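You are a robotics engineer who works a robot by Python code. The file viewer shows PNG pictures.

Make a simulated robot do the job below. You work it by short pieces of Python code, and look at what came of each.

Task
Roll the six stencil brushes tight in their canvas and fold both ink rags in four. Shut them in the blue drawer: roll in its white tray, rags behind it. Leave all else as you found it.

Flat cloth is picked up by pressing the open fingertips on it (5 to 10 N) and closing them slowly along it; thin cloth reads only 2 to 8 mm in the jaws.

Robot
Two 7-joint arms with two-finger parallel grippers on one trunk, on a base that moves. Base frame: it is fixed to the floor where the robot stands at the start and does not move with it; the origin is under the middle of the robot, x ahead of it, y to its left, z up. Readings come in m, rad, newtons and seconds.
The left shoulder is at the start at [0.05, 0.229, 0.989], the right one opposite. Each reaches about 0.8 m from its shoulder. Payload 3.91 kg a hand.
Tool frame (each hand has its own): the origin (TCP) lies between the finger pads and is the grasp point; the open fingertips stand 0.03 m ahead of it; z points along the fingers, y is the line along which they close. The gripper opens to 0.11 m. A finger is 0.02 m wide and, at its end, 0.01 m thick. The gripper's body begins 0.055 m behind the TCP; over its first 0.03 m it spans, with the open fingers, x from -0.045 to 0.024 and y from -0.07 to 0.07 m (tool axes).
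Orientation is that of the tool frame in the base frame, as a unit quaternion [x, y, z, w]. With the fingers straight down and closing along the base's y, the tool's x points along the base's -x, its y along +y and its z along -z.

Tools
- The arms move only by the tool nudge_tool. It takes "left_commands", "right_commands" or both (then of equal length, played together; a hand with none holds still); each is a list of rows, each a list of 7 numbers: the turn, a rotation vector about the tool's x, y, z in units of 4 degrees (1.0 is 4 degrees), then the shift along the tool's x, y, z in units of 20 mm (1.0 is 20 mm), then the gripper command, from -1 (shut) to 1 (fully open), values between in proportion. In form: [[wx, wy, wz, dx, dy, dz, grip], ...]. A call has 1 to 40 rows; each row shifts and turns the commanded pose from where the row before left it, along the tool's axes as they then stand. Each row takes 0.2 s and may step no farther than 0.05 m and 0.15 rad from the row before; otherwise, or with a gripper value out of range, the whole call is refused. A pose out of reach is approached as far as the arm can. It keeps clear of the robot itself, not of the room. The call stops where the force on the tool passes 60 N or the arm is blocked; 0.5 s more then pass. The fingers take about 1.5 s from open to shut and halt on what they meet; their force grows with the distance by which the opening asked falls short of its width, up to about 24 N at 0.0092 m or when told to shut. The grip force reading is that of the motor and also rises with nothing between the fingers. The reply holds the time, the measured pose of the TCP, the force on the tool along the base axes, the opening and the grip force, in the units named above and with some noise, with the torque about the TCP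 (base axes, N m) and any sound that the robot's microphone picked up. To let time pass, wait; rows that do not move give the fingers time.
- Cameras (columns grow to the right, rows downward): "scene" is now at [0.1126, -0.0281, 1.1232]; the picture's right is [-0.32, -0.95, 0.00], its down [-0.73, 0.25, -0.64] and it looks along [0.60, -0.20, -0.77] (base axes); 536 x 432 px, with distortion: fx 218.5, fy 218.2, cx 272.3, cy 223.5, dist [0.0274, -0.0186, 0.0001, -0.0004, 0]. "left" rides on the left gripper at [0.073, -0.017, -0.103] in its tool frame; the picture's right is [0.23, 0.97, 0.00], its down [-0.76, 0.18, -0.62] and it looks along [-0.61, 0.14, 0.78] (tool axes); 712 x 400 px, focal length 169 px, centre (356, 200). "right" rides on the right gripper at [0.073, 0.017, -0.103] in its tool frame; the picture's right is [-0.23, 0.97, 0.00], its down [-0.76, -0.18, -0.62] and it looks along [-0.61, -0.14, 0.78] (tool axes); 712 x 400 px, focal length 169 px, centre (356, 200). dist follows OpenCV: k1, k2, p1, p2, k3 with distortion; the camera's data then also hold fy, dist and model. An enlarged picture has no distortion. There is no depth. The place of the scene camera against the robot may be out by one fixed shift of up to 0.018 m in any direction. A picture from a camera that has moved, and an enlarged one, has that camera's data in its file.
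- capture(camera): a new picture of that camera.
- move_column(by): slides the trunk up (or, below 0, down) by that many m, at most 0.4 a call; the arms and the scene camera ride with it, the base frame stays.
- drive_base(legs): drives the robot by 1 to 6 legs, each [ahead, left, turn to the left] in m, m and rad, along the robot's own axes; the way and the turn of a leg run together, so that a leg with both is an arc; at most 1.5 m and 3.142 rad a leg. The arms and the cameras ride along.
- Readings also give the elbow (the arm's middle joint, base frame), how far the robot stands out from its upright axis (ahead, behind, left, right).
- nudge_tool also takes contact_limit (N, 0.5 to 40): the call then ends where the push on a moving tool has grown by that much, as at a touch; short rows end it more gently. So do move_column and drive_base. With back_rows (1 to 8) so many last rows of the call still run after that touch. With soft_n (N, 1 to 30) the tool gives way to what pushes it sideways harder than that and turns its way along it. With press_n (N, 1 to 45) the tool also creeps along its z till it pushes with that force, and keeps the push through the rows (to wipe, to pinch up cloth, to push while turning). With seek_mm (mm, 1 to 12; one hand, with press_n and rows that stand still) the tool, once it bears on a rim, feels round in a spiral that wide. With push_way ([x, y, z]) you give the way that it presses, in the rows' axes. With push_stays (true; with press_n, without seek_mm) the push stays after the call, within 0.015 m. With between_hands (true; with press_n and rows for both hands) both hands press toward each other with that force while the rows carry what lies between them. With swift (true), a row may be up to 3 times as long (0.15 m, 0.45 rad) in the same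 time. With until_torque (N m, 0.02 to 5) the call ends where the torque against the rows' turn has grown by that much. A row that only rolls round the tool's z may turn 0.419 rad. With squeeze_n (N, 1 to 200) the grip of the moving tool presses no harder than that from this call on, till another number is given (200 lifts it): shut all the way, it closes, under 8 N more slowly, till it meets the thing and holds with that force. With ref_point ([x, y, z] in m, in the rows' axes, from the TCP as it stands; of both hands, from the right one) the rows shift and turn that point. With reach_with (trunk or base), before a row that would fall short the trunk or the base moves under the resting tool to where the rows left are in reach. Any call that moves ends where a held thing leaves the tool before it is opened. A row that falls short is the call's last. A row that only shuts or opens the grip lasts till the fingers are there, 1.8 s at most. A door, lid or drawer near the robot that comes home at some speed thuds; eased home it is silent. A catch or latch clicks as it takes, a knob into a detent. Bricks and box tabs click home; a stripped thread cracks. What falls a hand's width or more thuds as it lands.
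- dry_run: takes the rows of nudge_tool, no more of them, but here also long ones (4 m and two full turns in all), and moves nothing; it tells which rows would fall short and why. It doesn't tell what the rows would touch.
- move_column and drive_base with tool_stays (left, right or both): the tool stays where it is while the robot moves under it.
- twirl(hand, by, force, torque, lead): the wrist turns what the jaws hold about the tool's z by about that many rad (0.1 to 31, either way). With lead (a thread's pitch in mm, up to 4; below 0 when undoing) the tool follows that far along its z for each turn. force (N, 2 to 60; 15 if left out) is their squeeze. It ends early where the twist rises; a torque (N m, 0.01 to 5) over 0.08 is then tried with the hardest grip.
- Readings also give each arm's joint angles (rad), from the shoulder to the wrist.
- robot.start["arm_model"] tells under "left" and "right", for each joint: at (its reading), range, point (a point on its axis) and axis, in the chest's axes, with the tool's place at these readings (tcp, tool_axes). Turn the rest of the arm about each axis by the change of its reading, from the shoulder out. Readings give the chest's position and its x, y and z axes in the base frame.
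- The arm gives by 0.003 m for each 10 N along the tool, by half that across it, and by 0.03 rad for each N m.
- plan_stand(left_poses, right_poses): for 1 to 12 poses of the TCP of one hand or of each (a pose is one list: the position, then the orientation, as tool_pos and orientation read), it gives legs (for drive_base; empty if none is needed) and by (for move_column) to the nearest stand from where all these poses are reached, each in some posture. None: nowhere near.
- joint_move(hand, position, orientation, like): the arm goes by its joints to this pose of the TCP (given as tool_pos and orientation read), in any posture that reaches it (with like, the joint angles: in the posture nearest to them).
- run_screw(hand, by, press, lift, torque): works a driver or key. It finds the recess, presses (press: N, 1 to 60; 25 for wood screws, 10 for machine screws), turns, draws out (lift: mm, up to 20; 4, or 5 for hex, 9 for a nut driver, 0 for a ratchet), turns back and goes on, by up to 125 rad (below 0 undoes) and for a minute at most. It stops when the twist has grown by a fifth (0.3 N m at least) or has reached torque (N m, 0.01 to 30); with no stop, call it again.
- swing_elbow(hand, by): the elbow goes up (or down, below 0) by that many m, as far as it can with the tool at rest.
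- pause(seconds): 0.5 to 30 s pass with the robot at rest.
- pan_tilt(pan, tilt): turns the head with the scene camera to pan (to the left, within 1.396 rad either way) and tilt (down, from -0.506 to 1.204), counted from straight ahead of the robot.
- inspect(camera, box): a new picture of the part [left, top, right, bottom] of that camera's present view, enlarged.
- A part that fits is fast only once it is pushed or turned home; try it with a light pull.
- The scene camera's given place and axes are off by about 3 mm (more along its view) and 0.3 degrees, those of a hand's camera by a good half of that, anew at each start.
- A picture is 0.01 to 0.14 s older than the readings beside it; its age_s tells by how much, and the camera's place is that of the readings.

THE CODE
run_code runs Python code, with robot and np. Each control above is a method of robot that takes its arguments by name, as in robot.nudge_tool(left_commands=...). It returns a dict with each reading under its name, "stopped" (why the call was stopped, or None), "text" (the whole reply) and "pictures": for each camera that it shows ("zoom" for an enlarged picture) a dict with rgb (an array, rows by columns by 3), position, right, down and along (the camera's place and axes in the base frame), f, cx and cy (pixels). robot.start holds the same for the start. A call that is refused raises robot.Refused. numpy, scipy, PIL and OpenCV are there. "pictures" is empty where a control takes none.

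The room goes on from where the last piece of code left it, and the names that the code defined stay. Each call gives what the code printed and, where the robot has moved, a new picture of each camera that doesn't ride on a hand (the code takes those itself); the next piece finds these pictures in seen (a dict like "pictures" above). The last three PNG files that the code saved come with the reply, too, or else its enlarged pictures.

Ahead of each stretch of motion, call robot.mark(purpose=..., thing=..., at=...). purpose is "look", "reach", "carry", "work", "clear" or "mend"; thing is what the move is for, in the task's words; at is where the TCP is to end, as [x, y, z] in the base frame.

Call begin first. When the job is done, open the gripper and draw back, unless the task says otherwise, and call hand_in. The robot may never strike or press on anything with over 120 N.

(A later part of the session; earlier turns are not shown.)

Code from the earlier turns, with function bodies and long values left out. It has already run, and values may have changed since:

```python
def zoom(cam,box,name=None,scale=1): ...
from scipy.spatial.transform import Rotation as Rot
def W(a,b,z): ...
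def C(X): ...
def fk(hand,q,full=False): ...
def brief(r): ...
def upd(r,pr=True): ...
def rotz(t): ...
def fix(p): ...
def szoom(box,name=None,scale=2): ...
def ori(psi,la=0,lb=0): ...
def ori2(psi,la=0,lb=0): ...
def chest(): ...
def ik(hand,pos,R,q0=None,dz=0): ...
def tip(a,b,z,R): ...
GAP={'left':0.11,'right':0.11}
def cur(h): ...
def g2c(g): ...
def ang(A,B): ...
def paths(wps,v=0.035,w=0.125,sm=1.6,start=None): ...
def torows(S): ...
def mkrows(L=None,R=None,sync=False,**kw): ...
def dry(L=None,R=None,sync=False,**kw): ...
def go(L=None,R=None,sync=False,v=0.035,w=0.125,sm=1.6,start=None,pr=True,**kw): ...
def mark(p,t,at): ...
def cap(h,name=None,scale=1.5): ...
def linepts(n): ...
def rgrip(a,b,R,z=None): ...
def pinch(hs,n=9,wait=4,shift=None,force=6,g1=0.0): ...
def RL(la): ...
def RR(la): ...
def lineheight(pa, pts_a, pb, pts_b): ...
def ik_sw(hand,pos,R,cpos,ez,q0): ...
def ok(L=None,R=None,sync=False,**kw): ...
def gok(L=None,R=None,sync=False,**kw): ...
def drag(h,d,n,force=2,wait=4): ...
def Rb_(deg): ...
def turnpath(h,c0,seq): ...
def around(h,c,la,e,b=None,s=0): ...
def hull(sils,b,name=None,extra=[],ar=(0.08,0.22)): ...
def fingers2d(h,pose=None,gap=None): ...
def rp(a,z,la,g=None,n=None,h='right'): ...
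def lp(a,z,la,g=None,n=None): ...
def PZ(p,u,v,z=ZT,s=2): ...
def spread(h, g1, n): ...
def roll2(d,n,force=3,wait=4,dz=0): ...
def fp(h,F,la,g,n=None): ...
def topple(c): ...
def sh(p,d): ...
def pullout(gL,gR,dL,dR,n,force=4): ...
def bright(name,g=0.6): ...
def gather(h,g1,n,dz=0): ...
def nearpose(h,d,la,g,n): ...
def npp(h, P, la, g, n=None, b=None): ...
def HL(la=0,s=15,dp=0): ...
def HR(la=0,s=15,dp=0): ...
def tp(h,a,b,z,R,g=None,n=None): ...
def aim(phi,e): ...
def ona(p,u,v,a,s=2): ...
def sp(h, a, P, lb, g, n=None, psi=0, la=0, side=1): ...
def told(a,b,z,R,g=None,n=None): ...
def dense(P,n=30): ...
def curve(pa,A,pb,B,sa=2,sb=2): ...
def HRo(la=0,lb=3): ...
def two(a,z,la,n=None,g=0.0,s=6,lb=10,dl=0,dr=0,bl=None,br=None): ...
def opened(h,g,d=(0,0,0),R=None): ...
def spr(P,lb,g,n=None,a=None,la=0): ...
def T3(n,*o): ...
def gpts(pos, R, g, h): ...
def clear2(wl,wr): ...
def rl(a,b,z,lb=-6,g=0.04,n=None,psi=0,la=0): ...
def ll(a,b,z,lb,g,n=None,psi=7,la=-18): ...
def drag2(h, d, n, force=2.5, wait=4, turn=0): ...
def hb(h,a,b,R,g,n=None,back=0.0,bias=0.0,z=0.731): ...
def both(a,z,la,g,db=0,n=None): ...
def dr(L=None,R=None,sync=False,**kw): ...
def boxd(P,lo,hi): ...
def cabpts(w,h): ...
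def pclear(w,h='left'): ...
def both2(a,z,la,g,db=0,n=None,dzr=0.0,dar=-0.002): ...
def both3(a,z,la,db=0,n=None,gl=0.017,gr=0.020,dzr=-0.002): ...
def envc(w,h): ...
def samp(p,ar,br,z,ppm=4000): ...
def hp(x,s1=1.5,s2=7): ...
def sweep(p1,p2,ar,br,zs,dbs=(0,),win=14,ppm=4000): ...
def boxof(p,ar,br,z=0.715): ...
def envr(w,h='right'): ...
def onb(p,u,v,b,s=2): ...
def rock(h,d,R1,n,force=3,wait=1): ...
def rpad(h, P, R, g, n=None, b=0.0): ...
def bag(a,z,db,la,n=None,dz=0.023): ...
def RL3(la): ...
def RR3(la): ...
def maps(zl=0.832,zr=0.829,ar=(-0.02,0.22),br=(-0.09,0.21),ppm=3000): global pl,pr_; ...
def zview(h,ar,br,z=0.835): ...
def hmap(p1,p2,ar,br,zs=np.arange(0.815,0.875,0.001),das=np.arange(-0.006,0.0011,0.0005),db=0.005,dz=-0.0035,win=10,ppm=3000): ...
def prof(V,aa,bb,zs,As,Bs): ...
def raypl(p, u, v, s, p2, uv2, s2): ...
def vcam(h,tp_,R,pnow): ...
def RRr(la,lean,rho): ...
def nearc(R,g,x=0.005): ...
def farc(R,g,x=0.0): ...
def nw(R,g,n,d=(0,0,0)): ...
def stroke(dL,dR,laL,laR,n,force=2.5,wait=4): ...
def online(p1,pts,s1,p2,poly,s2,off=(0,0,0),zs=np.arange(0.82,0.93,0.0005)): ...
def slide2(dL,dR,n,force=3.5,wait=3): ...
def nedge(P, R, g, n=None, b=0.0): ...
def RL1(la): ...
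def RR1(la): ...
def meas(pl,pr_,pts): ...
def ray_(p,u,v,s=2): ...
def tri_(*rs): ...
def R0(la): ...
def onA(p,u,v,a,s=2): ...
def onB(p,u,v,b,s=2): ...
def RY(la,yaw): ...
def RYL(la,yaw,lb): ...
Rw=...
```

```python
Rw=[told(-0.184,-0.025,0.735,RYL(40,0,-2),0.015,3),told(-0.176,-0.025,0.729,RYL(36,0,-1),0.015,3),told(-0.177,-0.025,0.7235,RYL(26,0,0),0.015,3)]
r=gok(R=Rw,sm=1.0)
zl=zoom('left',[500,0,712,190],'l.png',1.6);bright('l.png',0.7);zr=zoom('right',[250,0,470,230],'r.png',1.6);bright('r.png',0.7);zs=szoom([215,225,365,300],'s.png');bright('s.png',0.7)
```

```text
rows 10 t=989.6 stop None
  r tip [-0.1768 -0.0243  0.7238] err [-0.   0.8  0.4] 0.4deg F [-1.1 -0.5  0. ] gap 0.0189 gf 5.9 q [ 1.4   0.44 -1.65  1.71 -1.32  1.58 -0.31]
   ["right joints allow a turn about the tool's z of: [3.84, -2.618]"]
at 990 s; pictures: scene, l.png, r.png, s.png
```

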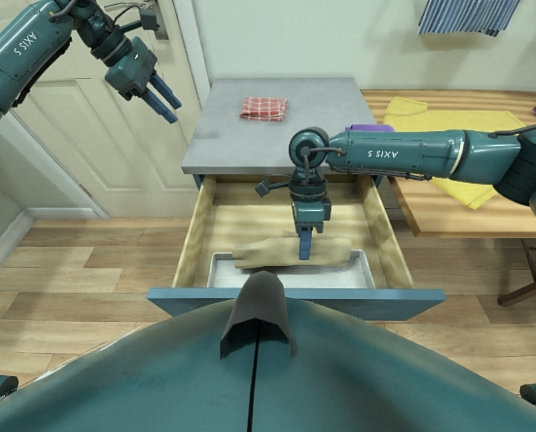

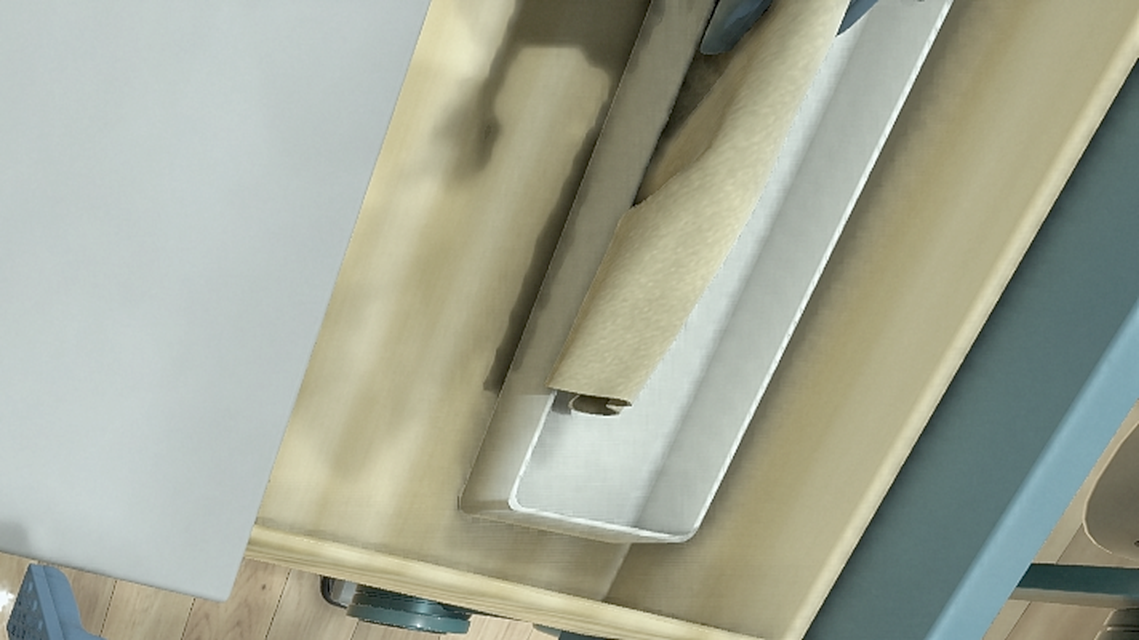

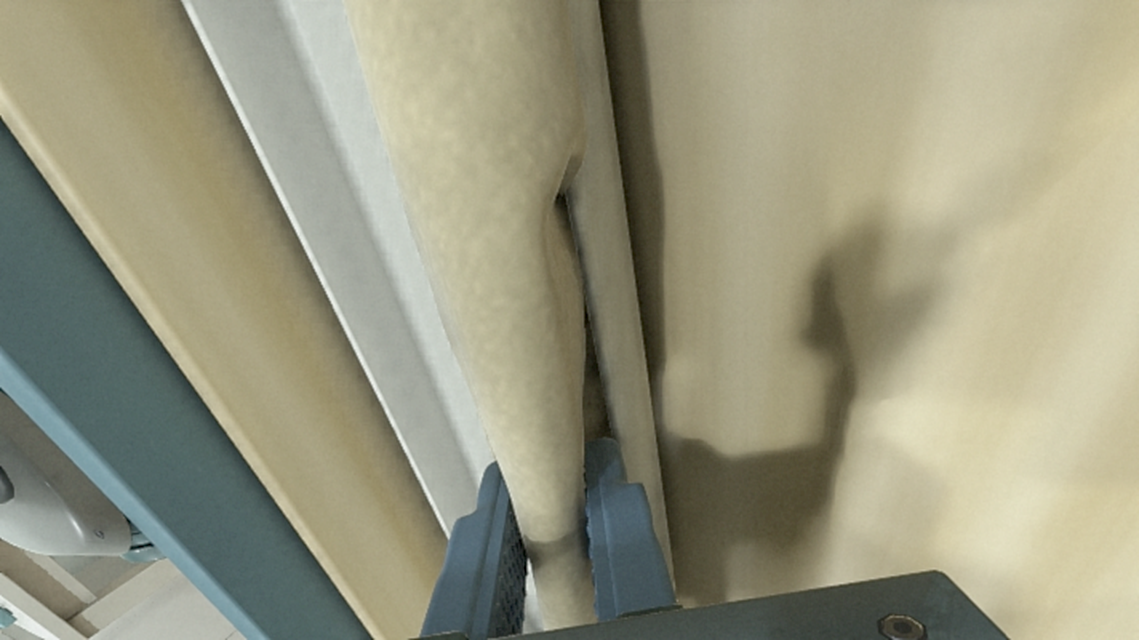

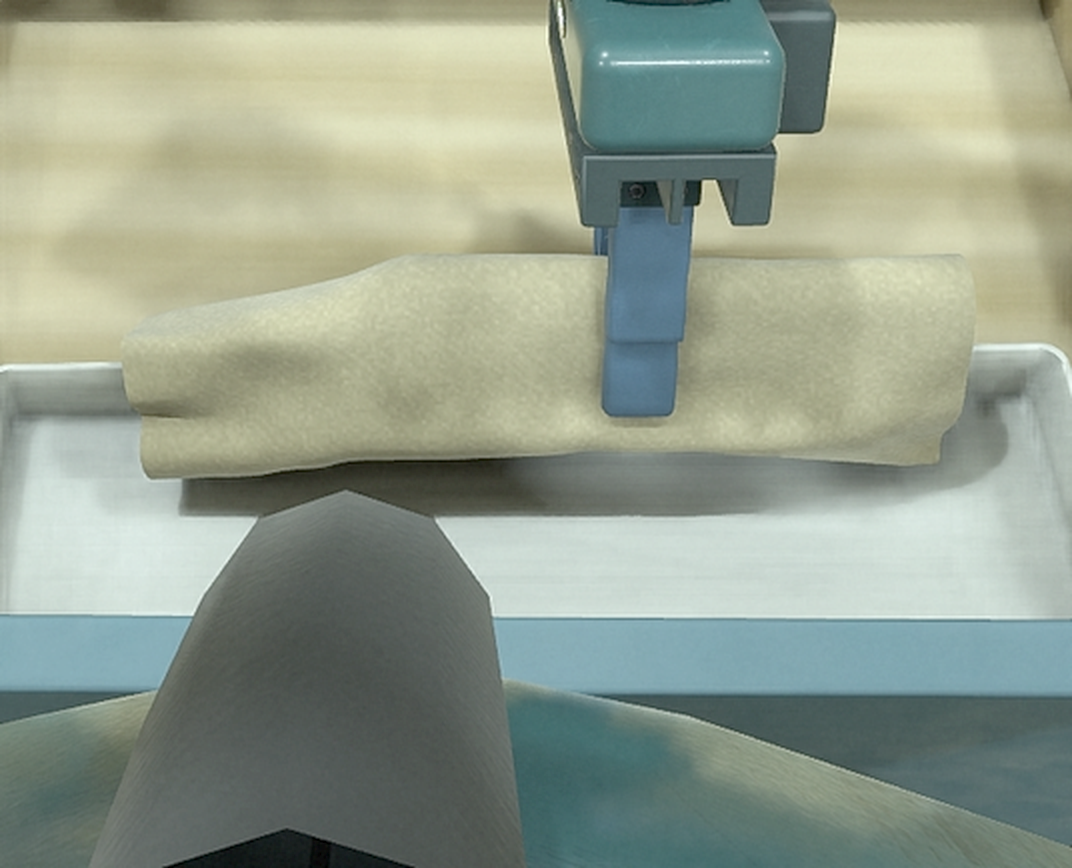

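```python
for nm,uv in [('rim',(610,425)),('rim',(568,200)),('rim out bottom',(660,420)),('front rim',(400,450)),('front rim',(230,100))]:
    print('r',nm,[PZ(zr,*uv,z,1.6).round(4).tolist() for z in (0.686,0.709,0.713)])
for nm,uv in [('rear L',(60,364)),('rear R',(1000,345))]:
    print('s',nm,PZ(zs,*uv,0.713).round(4))
for nm,uv in [('rear L',(513,500)),('rear mid',(690,65)),('front L',(695,535)),('front',(945,10))]:
    print('l',nm,PZ(zl,*uv,0.713,1.6).round(4))
```

```text
r rim [[-0.1736, -0.0237, 0.686], [-0.1629, -0.0126, 0.709], [-0.1611, -0.0106, 0.713]]
r rim [[-0.1745, 0.0444, 0.686], [-0.1638, 0.0451, 0.709], [-0.1619, 0.0452, 0.713]]
r rim out bottom [[-0.1546, -0.0222, 0.686], [-0.1468, -0.0113, 0.709], [-0.1455, -0.0094, 0.713]]
r front rim [[-0.2876, -0.0347, 0.686], [-0.2596, -0.0218, 0.709], [-0.2547, -0.0196, 0.713]]
r front rim [[-0.2883, 0.0939, 0.686], [-0.2601, 0.0871, 0.709], [-0.2552, 0.0859, 0.713]]
s rear L [-0.1625  0.1451  0.713 ]
s rear R [-0.1552 -0.1474  0.713 ]
l rear L [-0.1681  0.1649  0.713 ]
l rear mid [-0.1654 -0.0254  0.713 ]
l front L [-0.2612  0.1631  0.713 ]
l front [-0.257  -0.0603  0.713 ]
at 990 s; pictures: none, as the robot has not moved
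```

```python
mark('carry','brush roll',tip(-0.200,-0.025,0.711,R0(20)))
Rw=[told(-0.186,-0.025,0.7215,RYL(23,1,0),0.015,3),told(-0.190,-0.025,0.7135,RYL(21,1,0),0.015,3),told(-0.194,-0.025,0.7110,RYL(20,1,0),0.015,2),told(-0.200,-0.025,0.7110,RYL(19,1,0),0.015,3)]
r=gok(R=Rw,sm=0.8)
zl=zoom('left',[500,0,712,190],'l.png',1.6);bright('l.png',0.7);zr=zoom('right',[250,0,470,230],'r.png',1.6);bright('r.png',0.7);zs=szoom([200,215,380,305],'s.png');bright('s.png',0.8)
```

```text
rows 12 t=992.3 stop None
  r tip [-0.1995 -0.0251  0.7105] err [ 0.5 -0.2 -0.5] 0.2deg F [-0.8 -0.4  0.7] gap 0.0191 gf 5.8 q [ 1.4   0.48 -1.68  1.89 -1.45  1.5  -0.19]
   ["right joints allow a turn about the tool's z of: [3.665, -2.793]"]
at 993 s; pictures: scene, l.png, r.png, s.png
```

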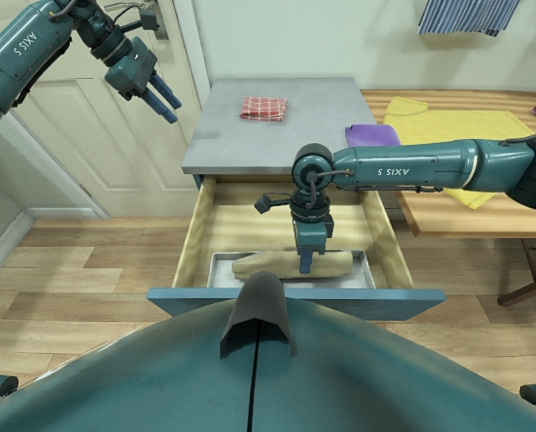

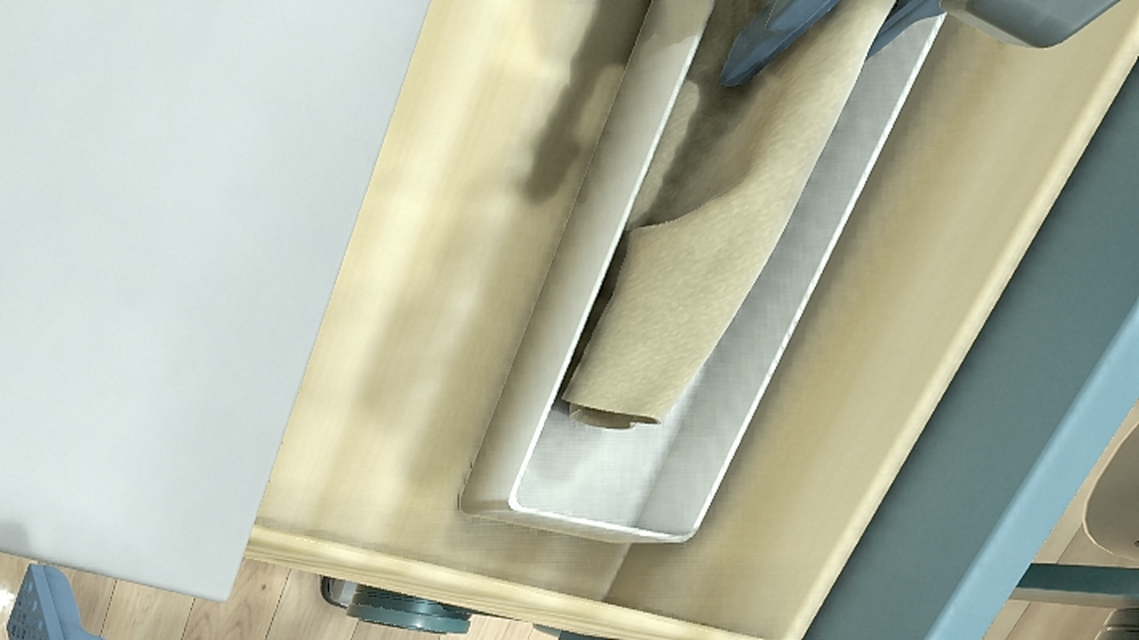

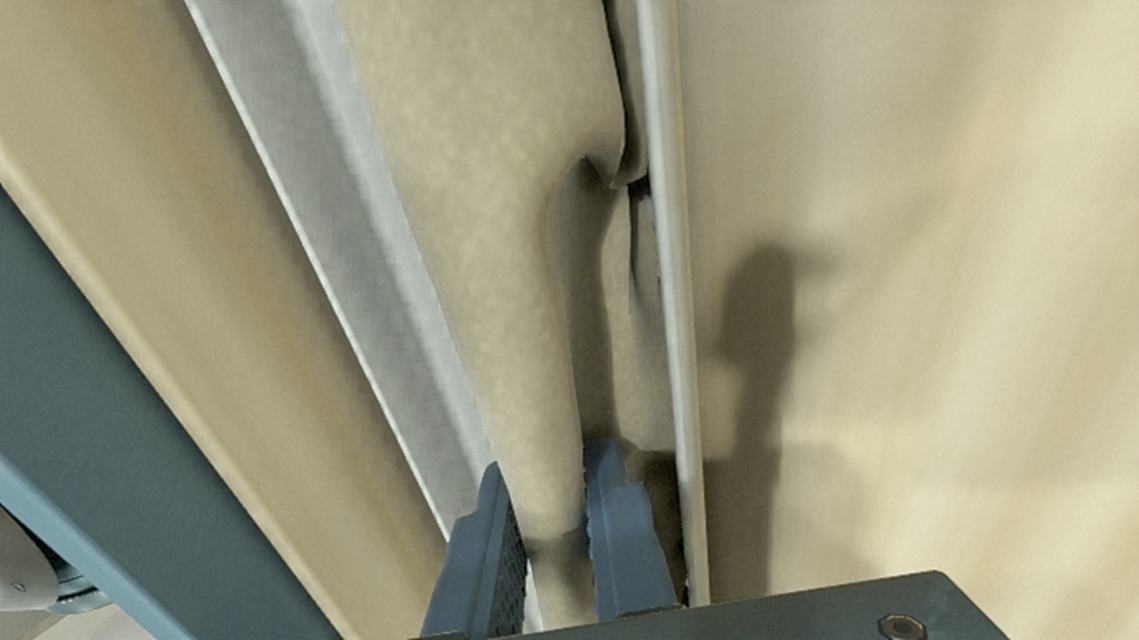

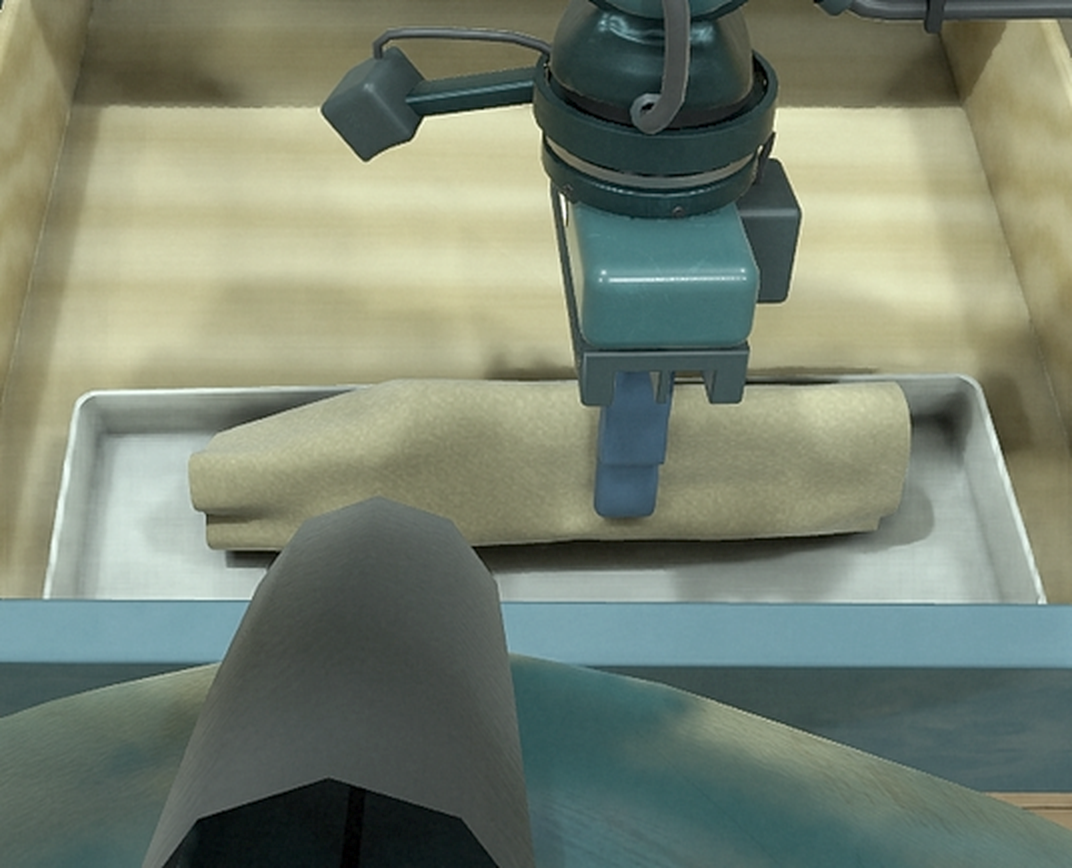

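```python
zr=zoom('right',[330,10,430,210],'r.png',2);bright('r.png',0.6)
zr2=zoom('right',[350,30,410,110],'r2.png',1.6);bright('r2.png',0.55)
zl=zoom('left',[570,0,660,135],'l.png',1.8);bright('l.png',0.6)
```

```text
at 993 s; pictures: r.png, r2.png, l.png
```

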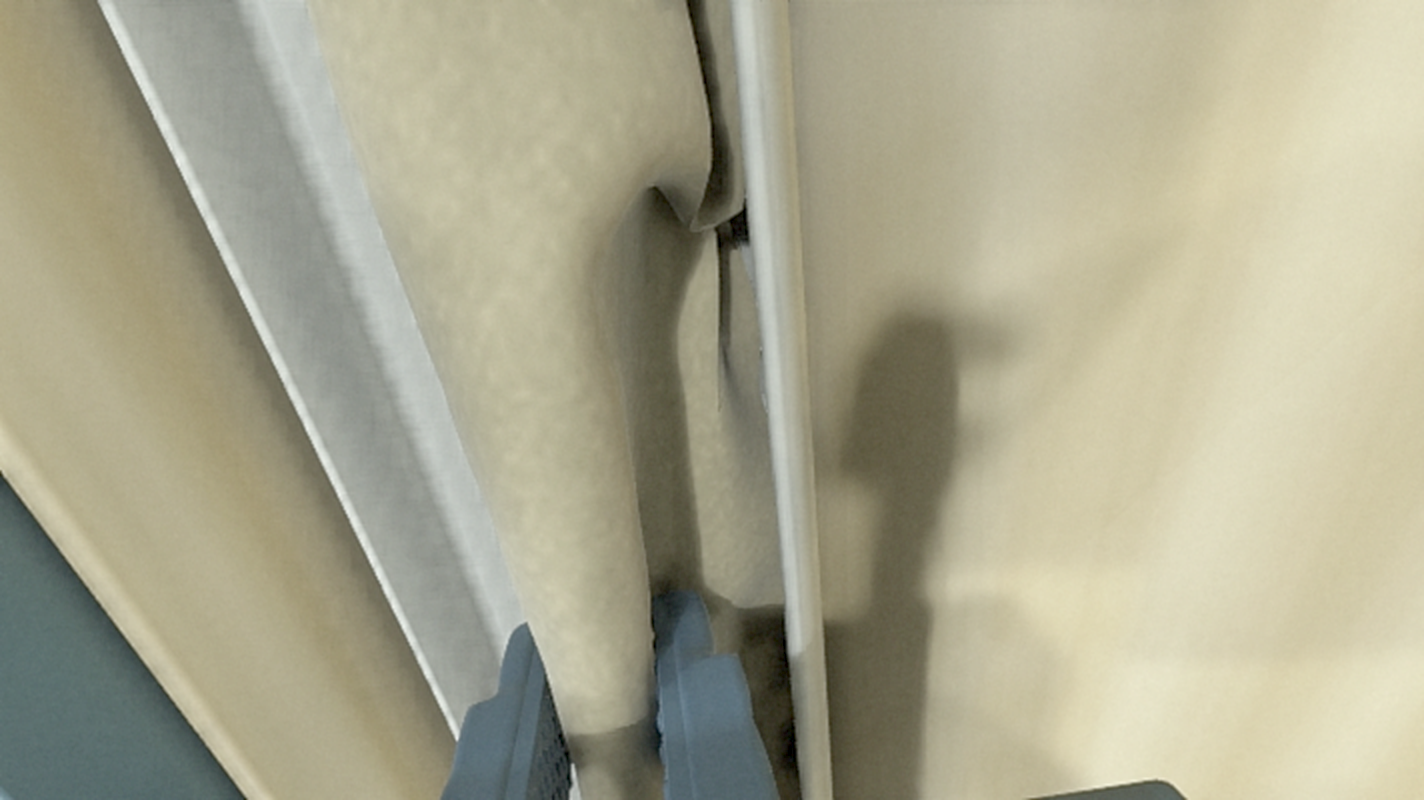

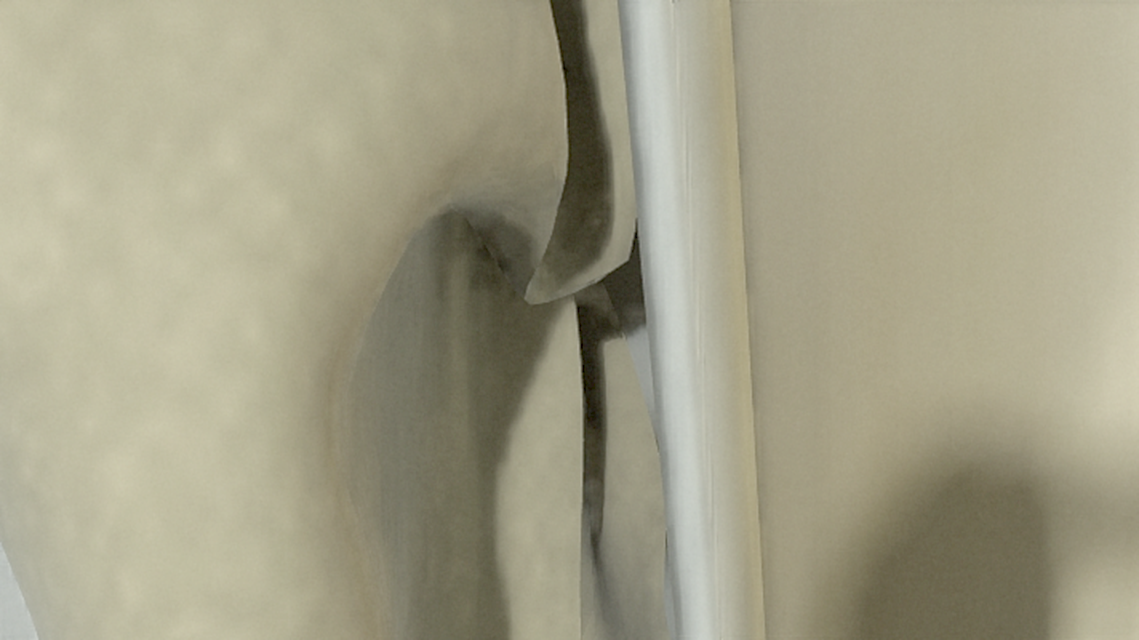

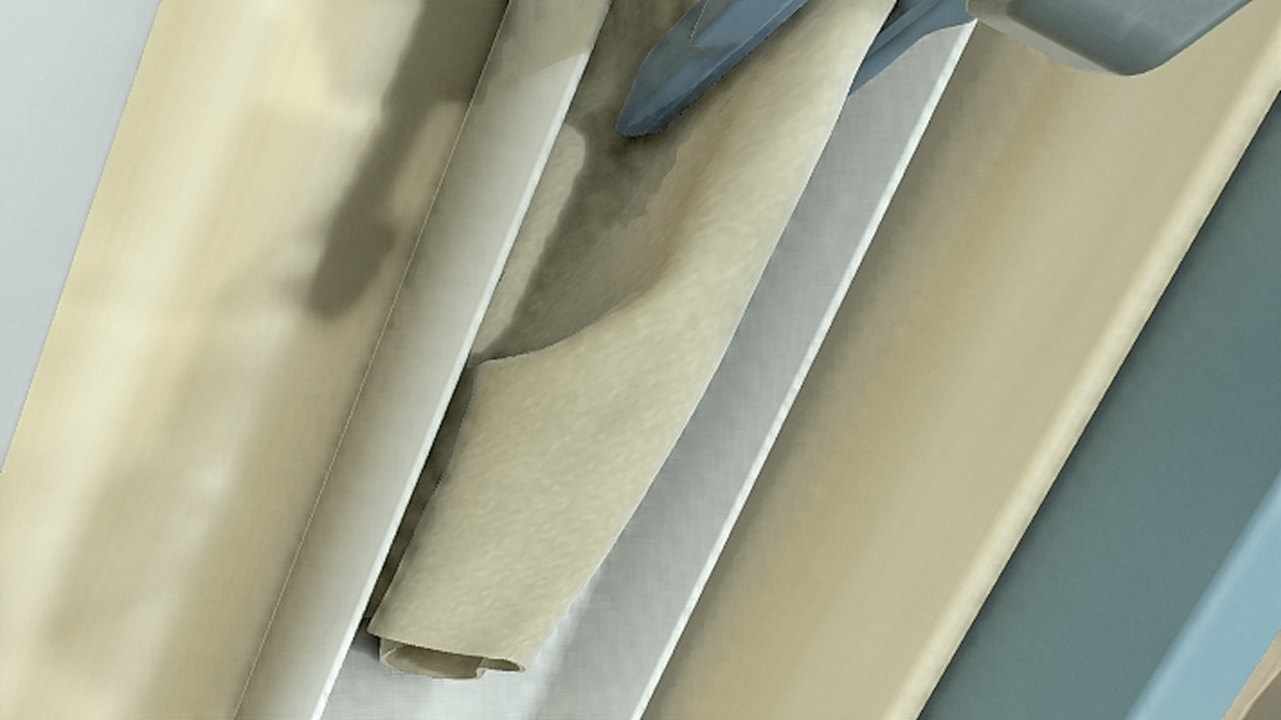

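```python
mark('carry','brush roll: stand it against the rear wall of the tray',tip(-0.181,-0.025,0.714,R0(0)))
Rw=[told(-0.197,-0.025,0.7165,RYL(12,1.4,0),0.015,3),told(-0.190,-0.025,0.7175,RYL(3,1.4,0),0.015,3),told(-0.1815,-0.025,0.7155,RYL(-3,1.4,0),0.015,4)]
for w in Rw+[told(-0.20,-0.025,0.7135,RYL(-3,1.4,0),0.06)]: print(envr((w[0],w[1],max(w[2],0.02))))
r=gok(R=Rw,sm=0.8)
zl=zoom('left',[500,0,712,190],'l.png',1.6);bright('l.png',0.7);zr=zoom('right',[250,0,470,230],'r.png',1.6);bright('r.png',0.7);zs=szoom([200,215,380,305],'s.png');bright('s.png',0.8)
```

```text
[0.035, 0.04, 0.136, 0.141, 0.19, 0.101]
[0.024, 0.035, 0.136, 0.145, 0.191, 0.114]
[0.019, 0.025, 0.135, 0.147, 0.19, 0.115]
[0.003, 0.014, 0.135, 0.146, 0.193, 0.134]
rows 11 t=995.1 stop None
  r tip [-0.1821 -0.0257  0.7155] err [-0.6 -0.8  0. ] 0.3deg F [-1.4 -0.3  0.2] gap 0.0189 gf 6.2 q [ 1.46  0.51 -1.74  2.14 -1.82  1.44  0.06]
   ["right joints allow a turn about the tool's z of: [3.142, -3.142]"]
at 996 s; pictures: scene, l.png, r.png, s.png
```

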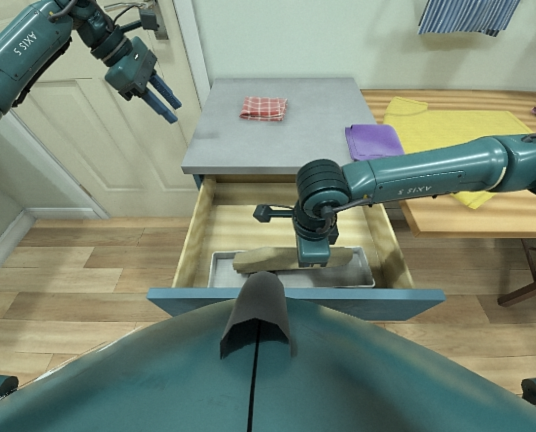

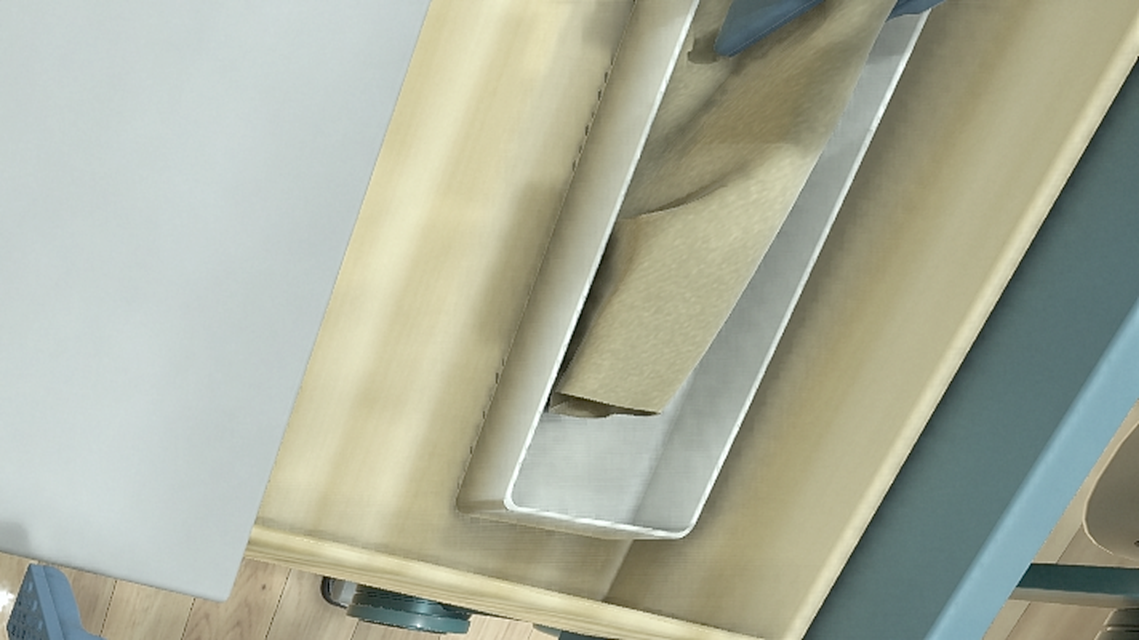

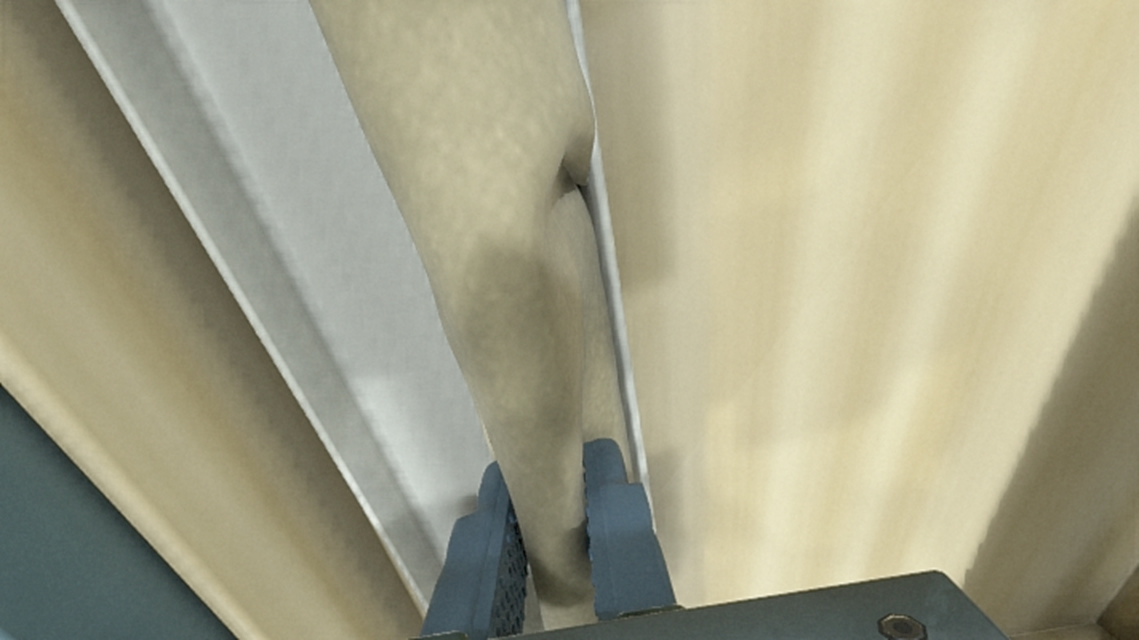

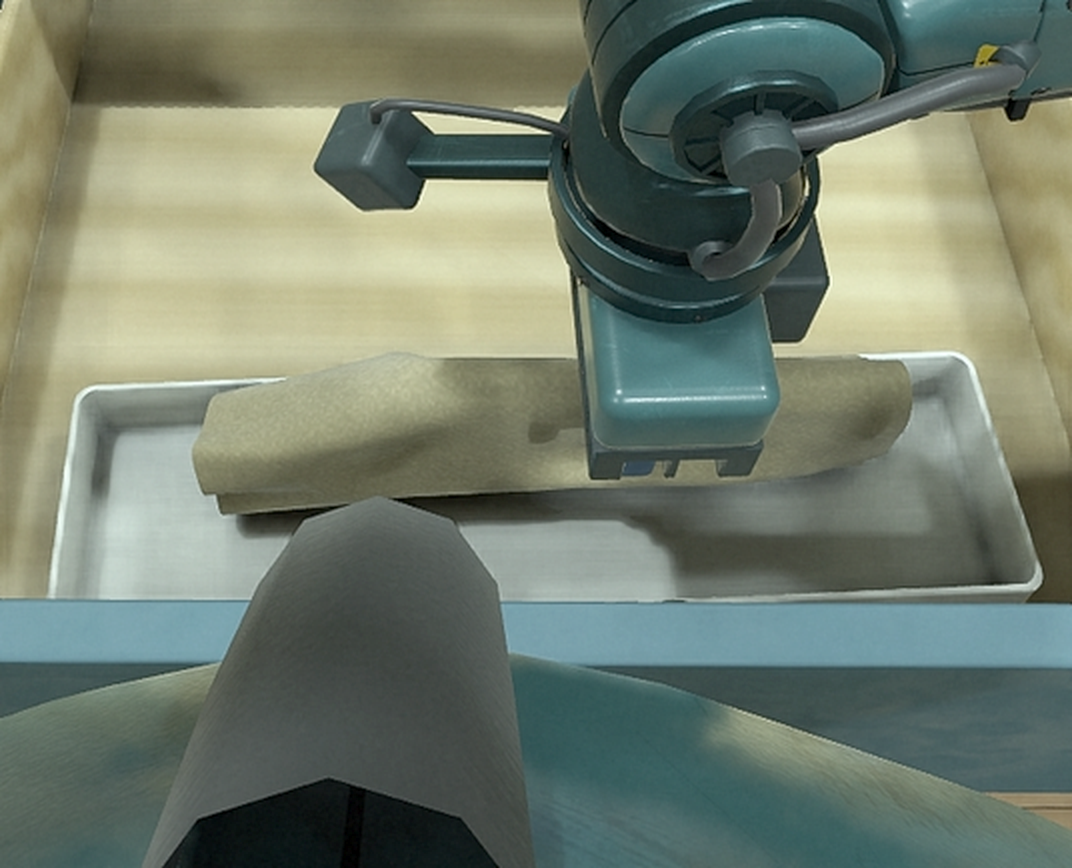

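```python
Rw=[told(-0.1825,-0.025,0.7110,RYL(-2,2,0),0.015,3)]
R2=[rpad('right',(-0.1740,0.7105),RYL(-1,2,0),0.026,3,-0.025),rpad('right',(-0.1750,0.7095),RYL(2,2,0),0.040,5,-0.025),rpad('right',(-0.1750,0.7095),RYL(5,2,0),0.056,5,-0.025)]
for w in Rw+R2: print(envr((w[0],w[1],max(w[2],0.02))))
r=gok(R=Rw,sm=0.6)
GAP['right']=0.019
mark('clear','brush roll',R2[-1][0])
r=gok(R=R2,sm=0.8)
zl=zoom('left',[500,0,712,190],'l.png',1.6);bright('l.png',0.7);zr=zoom('right',[250,0,470,230],'r.png',1.6);bright('r.png',0.7);zs=szoom([200,215,380,305],'s.png');bright('s.png',0.8)
```

```text
[0.019, 0.022, 0.134, 0.144, 0.19, 0.115]
[0.016, 0.022, 0.134, 0.144, 0.19, 0.118]
[0.013, 0.026, 0.134, 0.143, 0.19, 0.12]
[0.014, 0.016, 0.134, 0.143, 0.191, 0.122]
rows 4 t=997.1 stop None
  r tip [-0.1821 -0.0251  0.7111] err [0.5 0.  0.1] 0.6deg F [-1.3 -0.3  0.3] gap 0.0189 gf 6.3 q [ 1.45  0.5  -1.74  2.11 -1.81  1.44  0.04]
   ["right joints allow a turn about the tool's z of: [3.142, -2.967]"]
rows 14 t=1000.5 stop None
  r tip [-0.2033 -0.0254  0.7119] err [-0.4  0.4 -0. ] 0.5deg F [-1.1 -0.5  0.7] gap 0.0569 gf 0.0 q [ 1.44  0.51 -1.73  2.1  -1.69  1.44 -0.01]
   ["right joints allow a turn about the tool's z of: [2.967, -2.967]"]
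at 1001 s; pictures: scene, l.png, r.png, s.png
```

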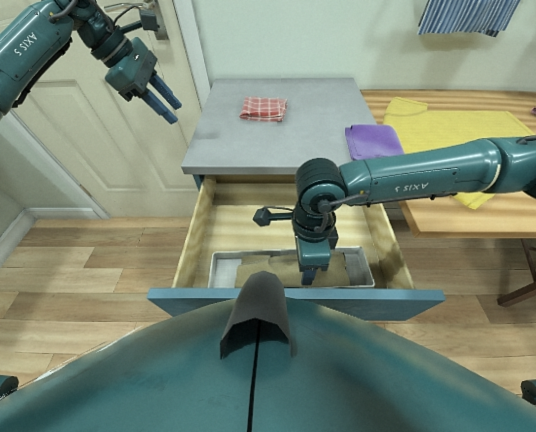

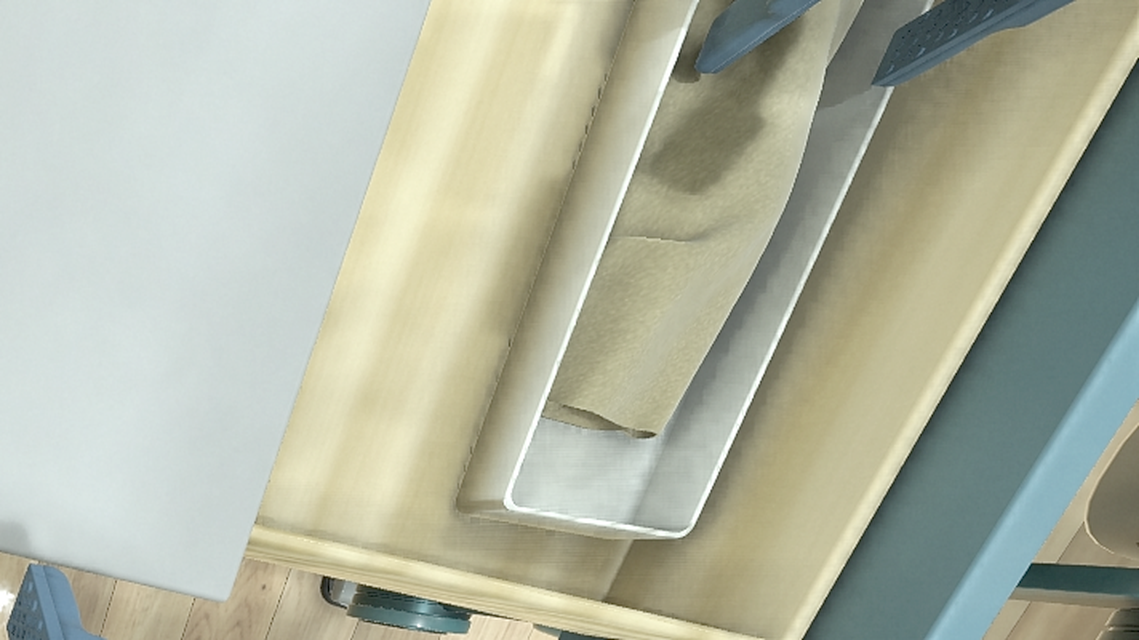

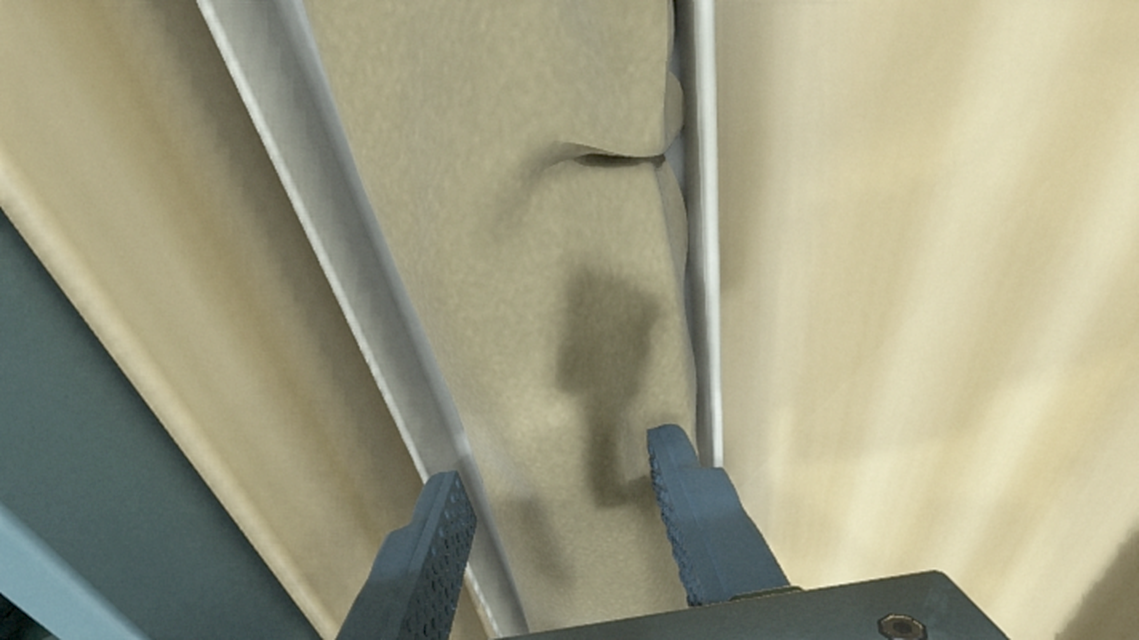

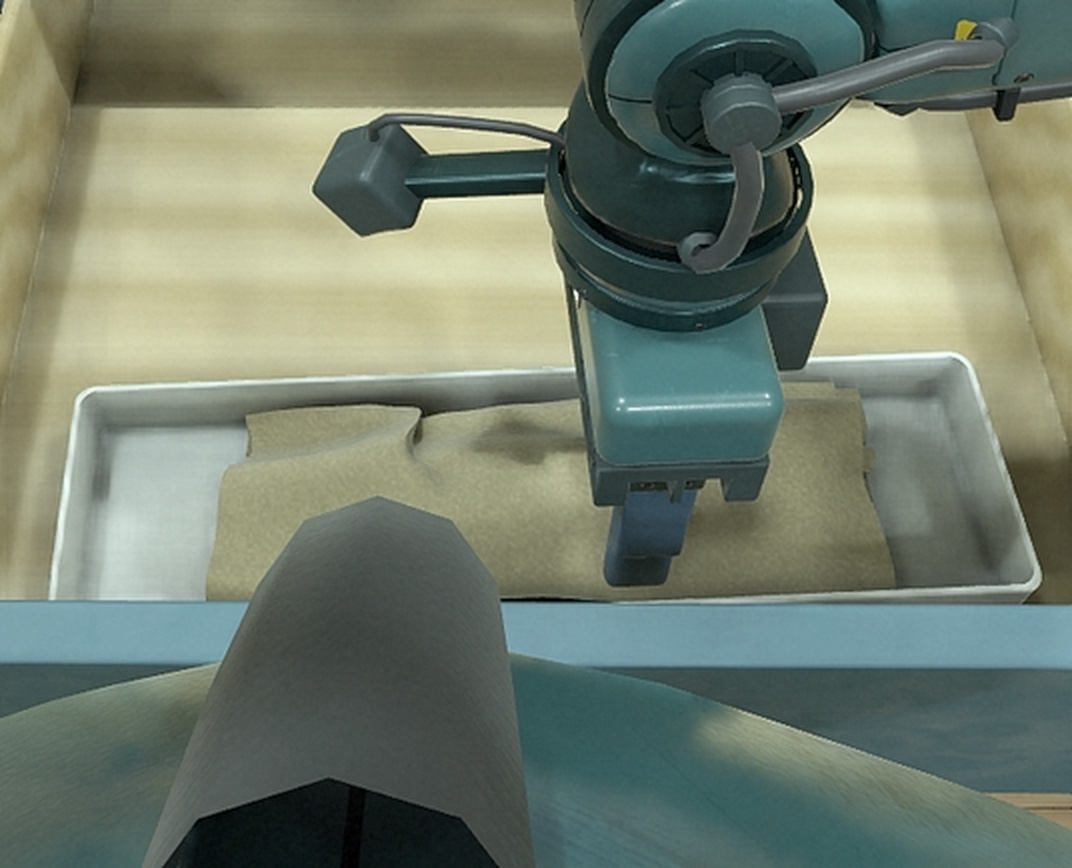

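```python
p1=szoom([235,245,315,292],'z.png');bright('z.png',0.7)
p3=szoom([305,240,365,292],'z3.png');bright('z3.png',0.7)
p2=zoom('right',[270,0,440,200],'r.png',1.6)
pL=zoom('left',[570,0,670,140],'l.png',1.8);bright('l.png',0.7)
for pa,pb,nm in [(p1,p2,'scene-right'),(pL,p2,'left-right')]:
    try:
        out=hmap(pa,pb,(-0.245,-0.15),(-0.012,0.075),zs=np.arange(0.68,0.735,0.001),das=np.arange(-0.006,0.0041,0.001))
        print(nm,out[0],out[1]);prof(out[2],out[3],out[4],out[5],np.arange(-0.24,-0.154,0.005),[0.0,0.015,0.03,0.06])
    except Exception as e: print(e)
```

```text
scene-right 0.50359607 0.001
a\b       0.000     0.015     0.030     0.060
-0.240  0.708(6)  0.730(5)  0.696(5)  0.694(3) 
-0.235  0.707(6)  0.708(3)  0.728(4)  0.731(4) 
-0.230  0.707(4)  0.712(3)  0.691(2)  0.734(5) 
-0.225  0.712(2)  0.728(2)  0.710(1)  0.683(2) 
-0.220  0.714(2)  0.698(2)  0.726(2)  0.715(2) 
-0.215  0.722(2)  0.695(1)  0.726(2)  0.690(1) 
-0.210  0.731(4)  0.697(2)  0.705(3)  0.691(2) 
-0.205  0.726(5)  0.726(5)  0.695(3)  0.681(0) 
-0.200  0.724(5)  0.725(7)  0.695(3)  0.734(1) 
-0.195  0.723(5)  0.725(7)  0.681(3)  0.731(1) 
-0.190  0.721(4)  0.724(7)  0.685(2)  0.720(1) 
-0.185  0.718(4)  0.721(2)  0.714(3)  0.711(1) 
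-0.180  0.714(5)  0.730(2)  0.708(3)  0.696(1) 
-0.175  0.711(7)  0.706(5)  0.706(6)  0.708(1) 
-0.170  0.707(4)  0.703(6)  0.682(5)  0.706(5) 
-0.165  0.702(7)  0.701(6)  0.695(6)  0.706(7) 
-0.160  0.720(7)  0.720(6)  0.720(7)  0.706(5) 
-0.155  0.720(8)  0.720(8)  0.719(8)  0.685(4) 
left-right 0.6915741 -0.006
a\b       0.000     0.015     0.030     0.060
-0.240  0.728(9)  0.728(9)  0.728(9)  0.727(9) 
-0.235  0.728(9)  0.728(9)  0.728(9)  0.727(9) 
-0.230  0.729(9)  0.728(8)  0.728(8)  0.711(6) 
-0.225  0.713(6)  0.715(7)  0.716(6)  0.712(7) 
-0.220  0.716(5)  0.717(6)  0.718(7)  0.713(5) 
-0.215  0.717(4)  0.719(4)  0.719(3)  0.680(2) 
-0.210  0.731(2)  0.733(1)  0.694(2)  0.680(2) 
-0.205  0.734(2)  0.734(1)  0.680(3)  0.684(3) 
-0.200  0.734(3)  0.732(3)  0.709(3)  0.697(1) 
-0.195  0.732(8)  0.732(8)  0.731(4)  0.704(1) 
-0.190  0.732(9)  0.731(8)  0.727(7)  0.691(0) 
-0.185  0.732(8)  0.732(8)  0.727(6)  0.683(1) 
-0.180  0.732(6)  0.732(6)  0.722(6)  0.683(1) 
-0.175  0.721(6)  0.716(4)  0.721(5)  0.693(0) 
-0.170  0.720(5)  0.715(7)  0.716(5)  0.731(0) 
-0.165  0.705(4)  0.709(3)  0.720(5)  0.721(1) 
-0.160  0.721(7)  0.720(4)  0.721(6)  0.721(4) 
-0.155  0.722(7)  0.721(6)  0.721(6)  0.689(5)
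at 1001 s; pictures: z3.png, r.png, l.png
```

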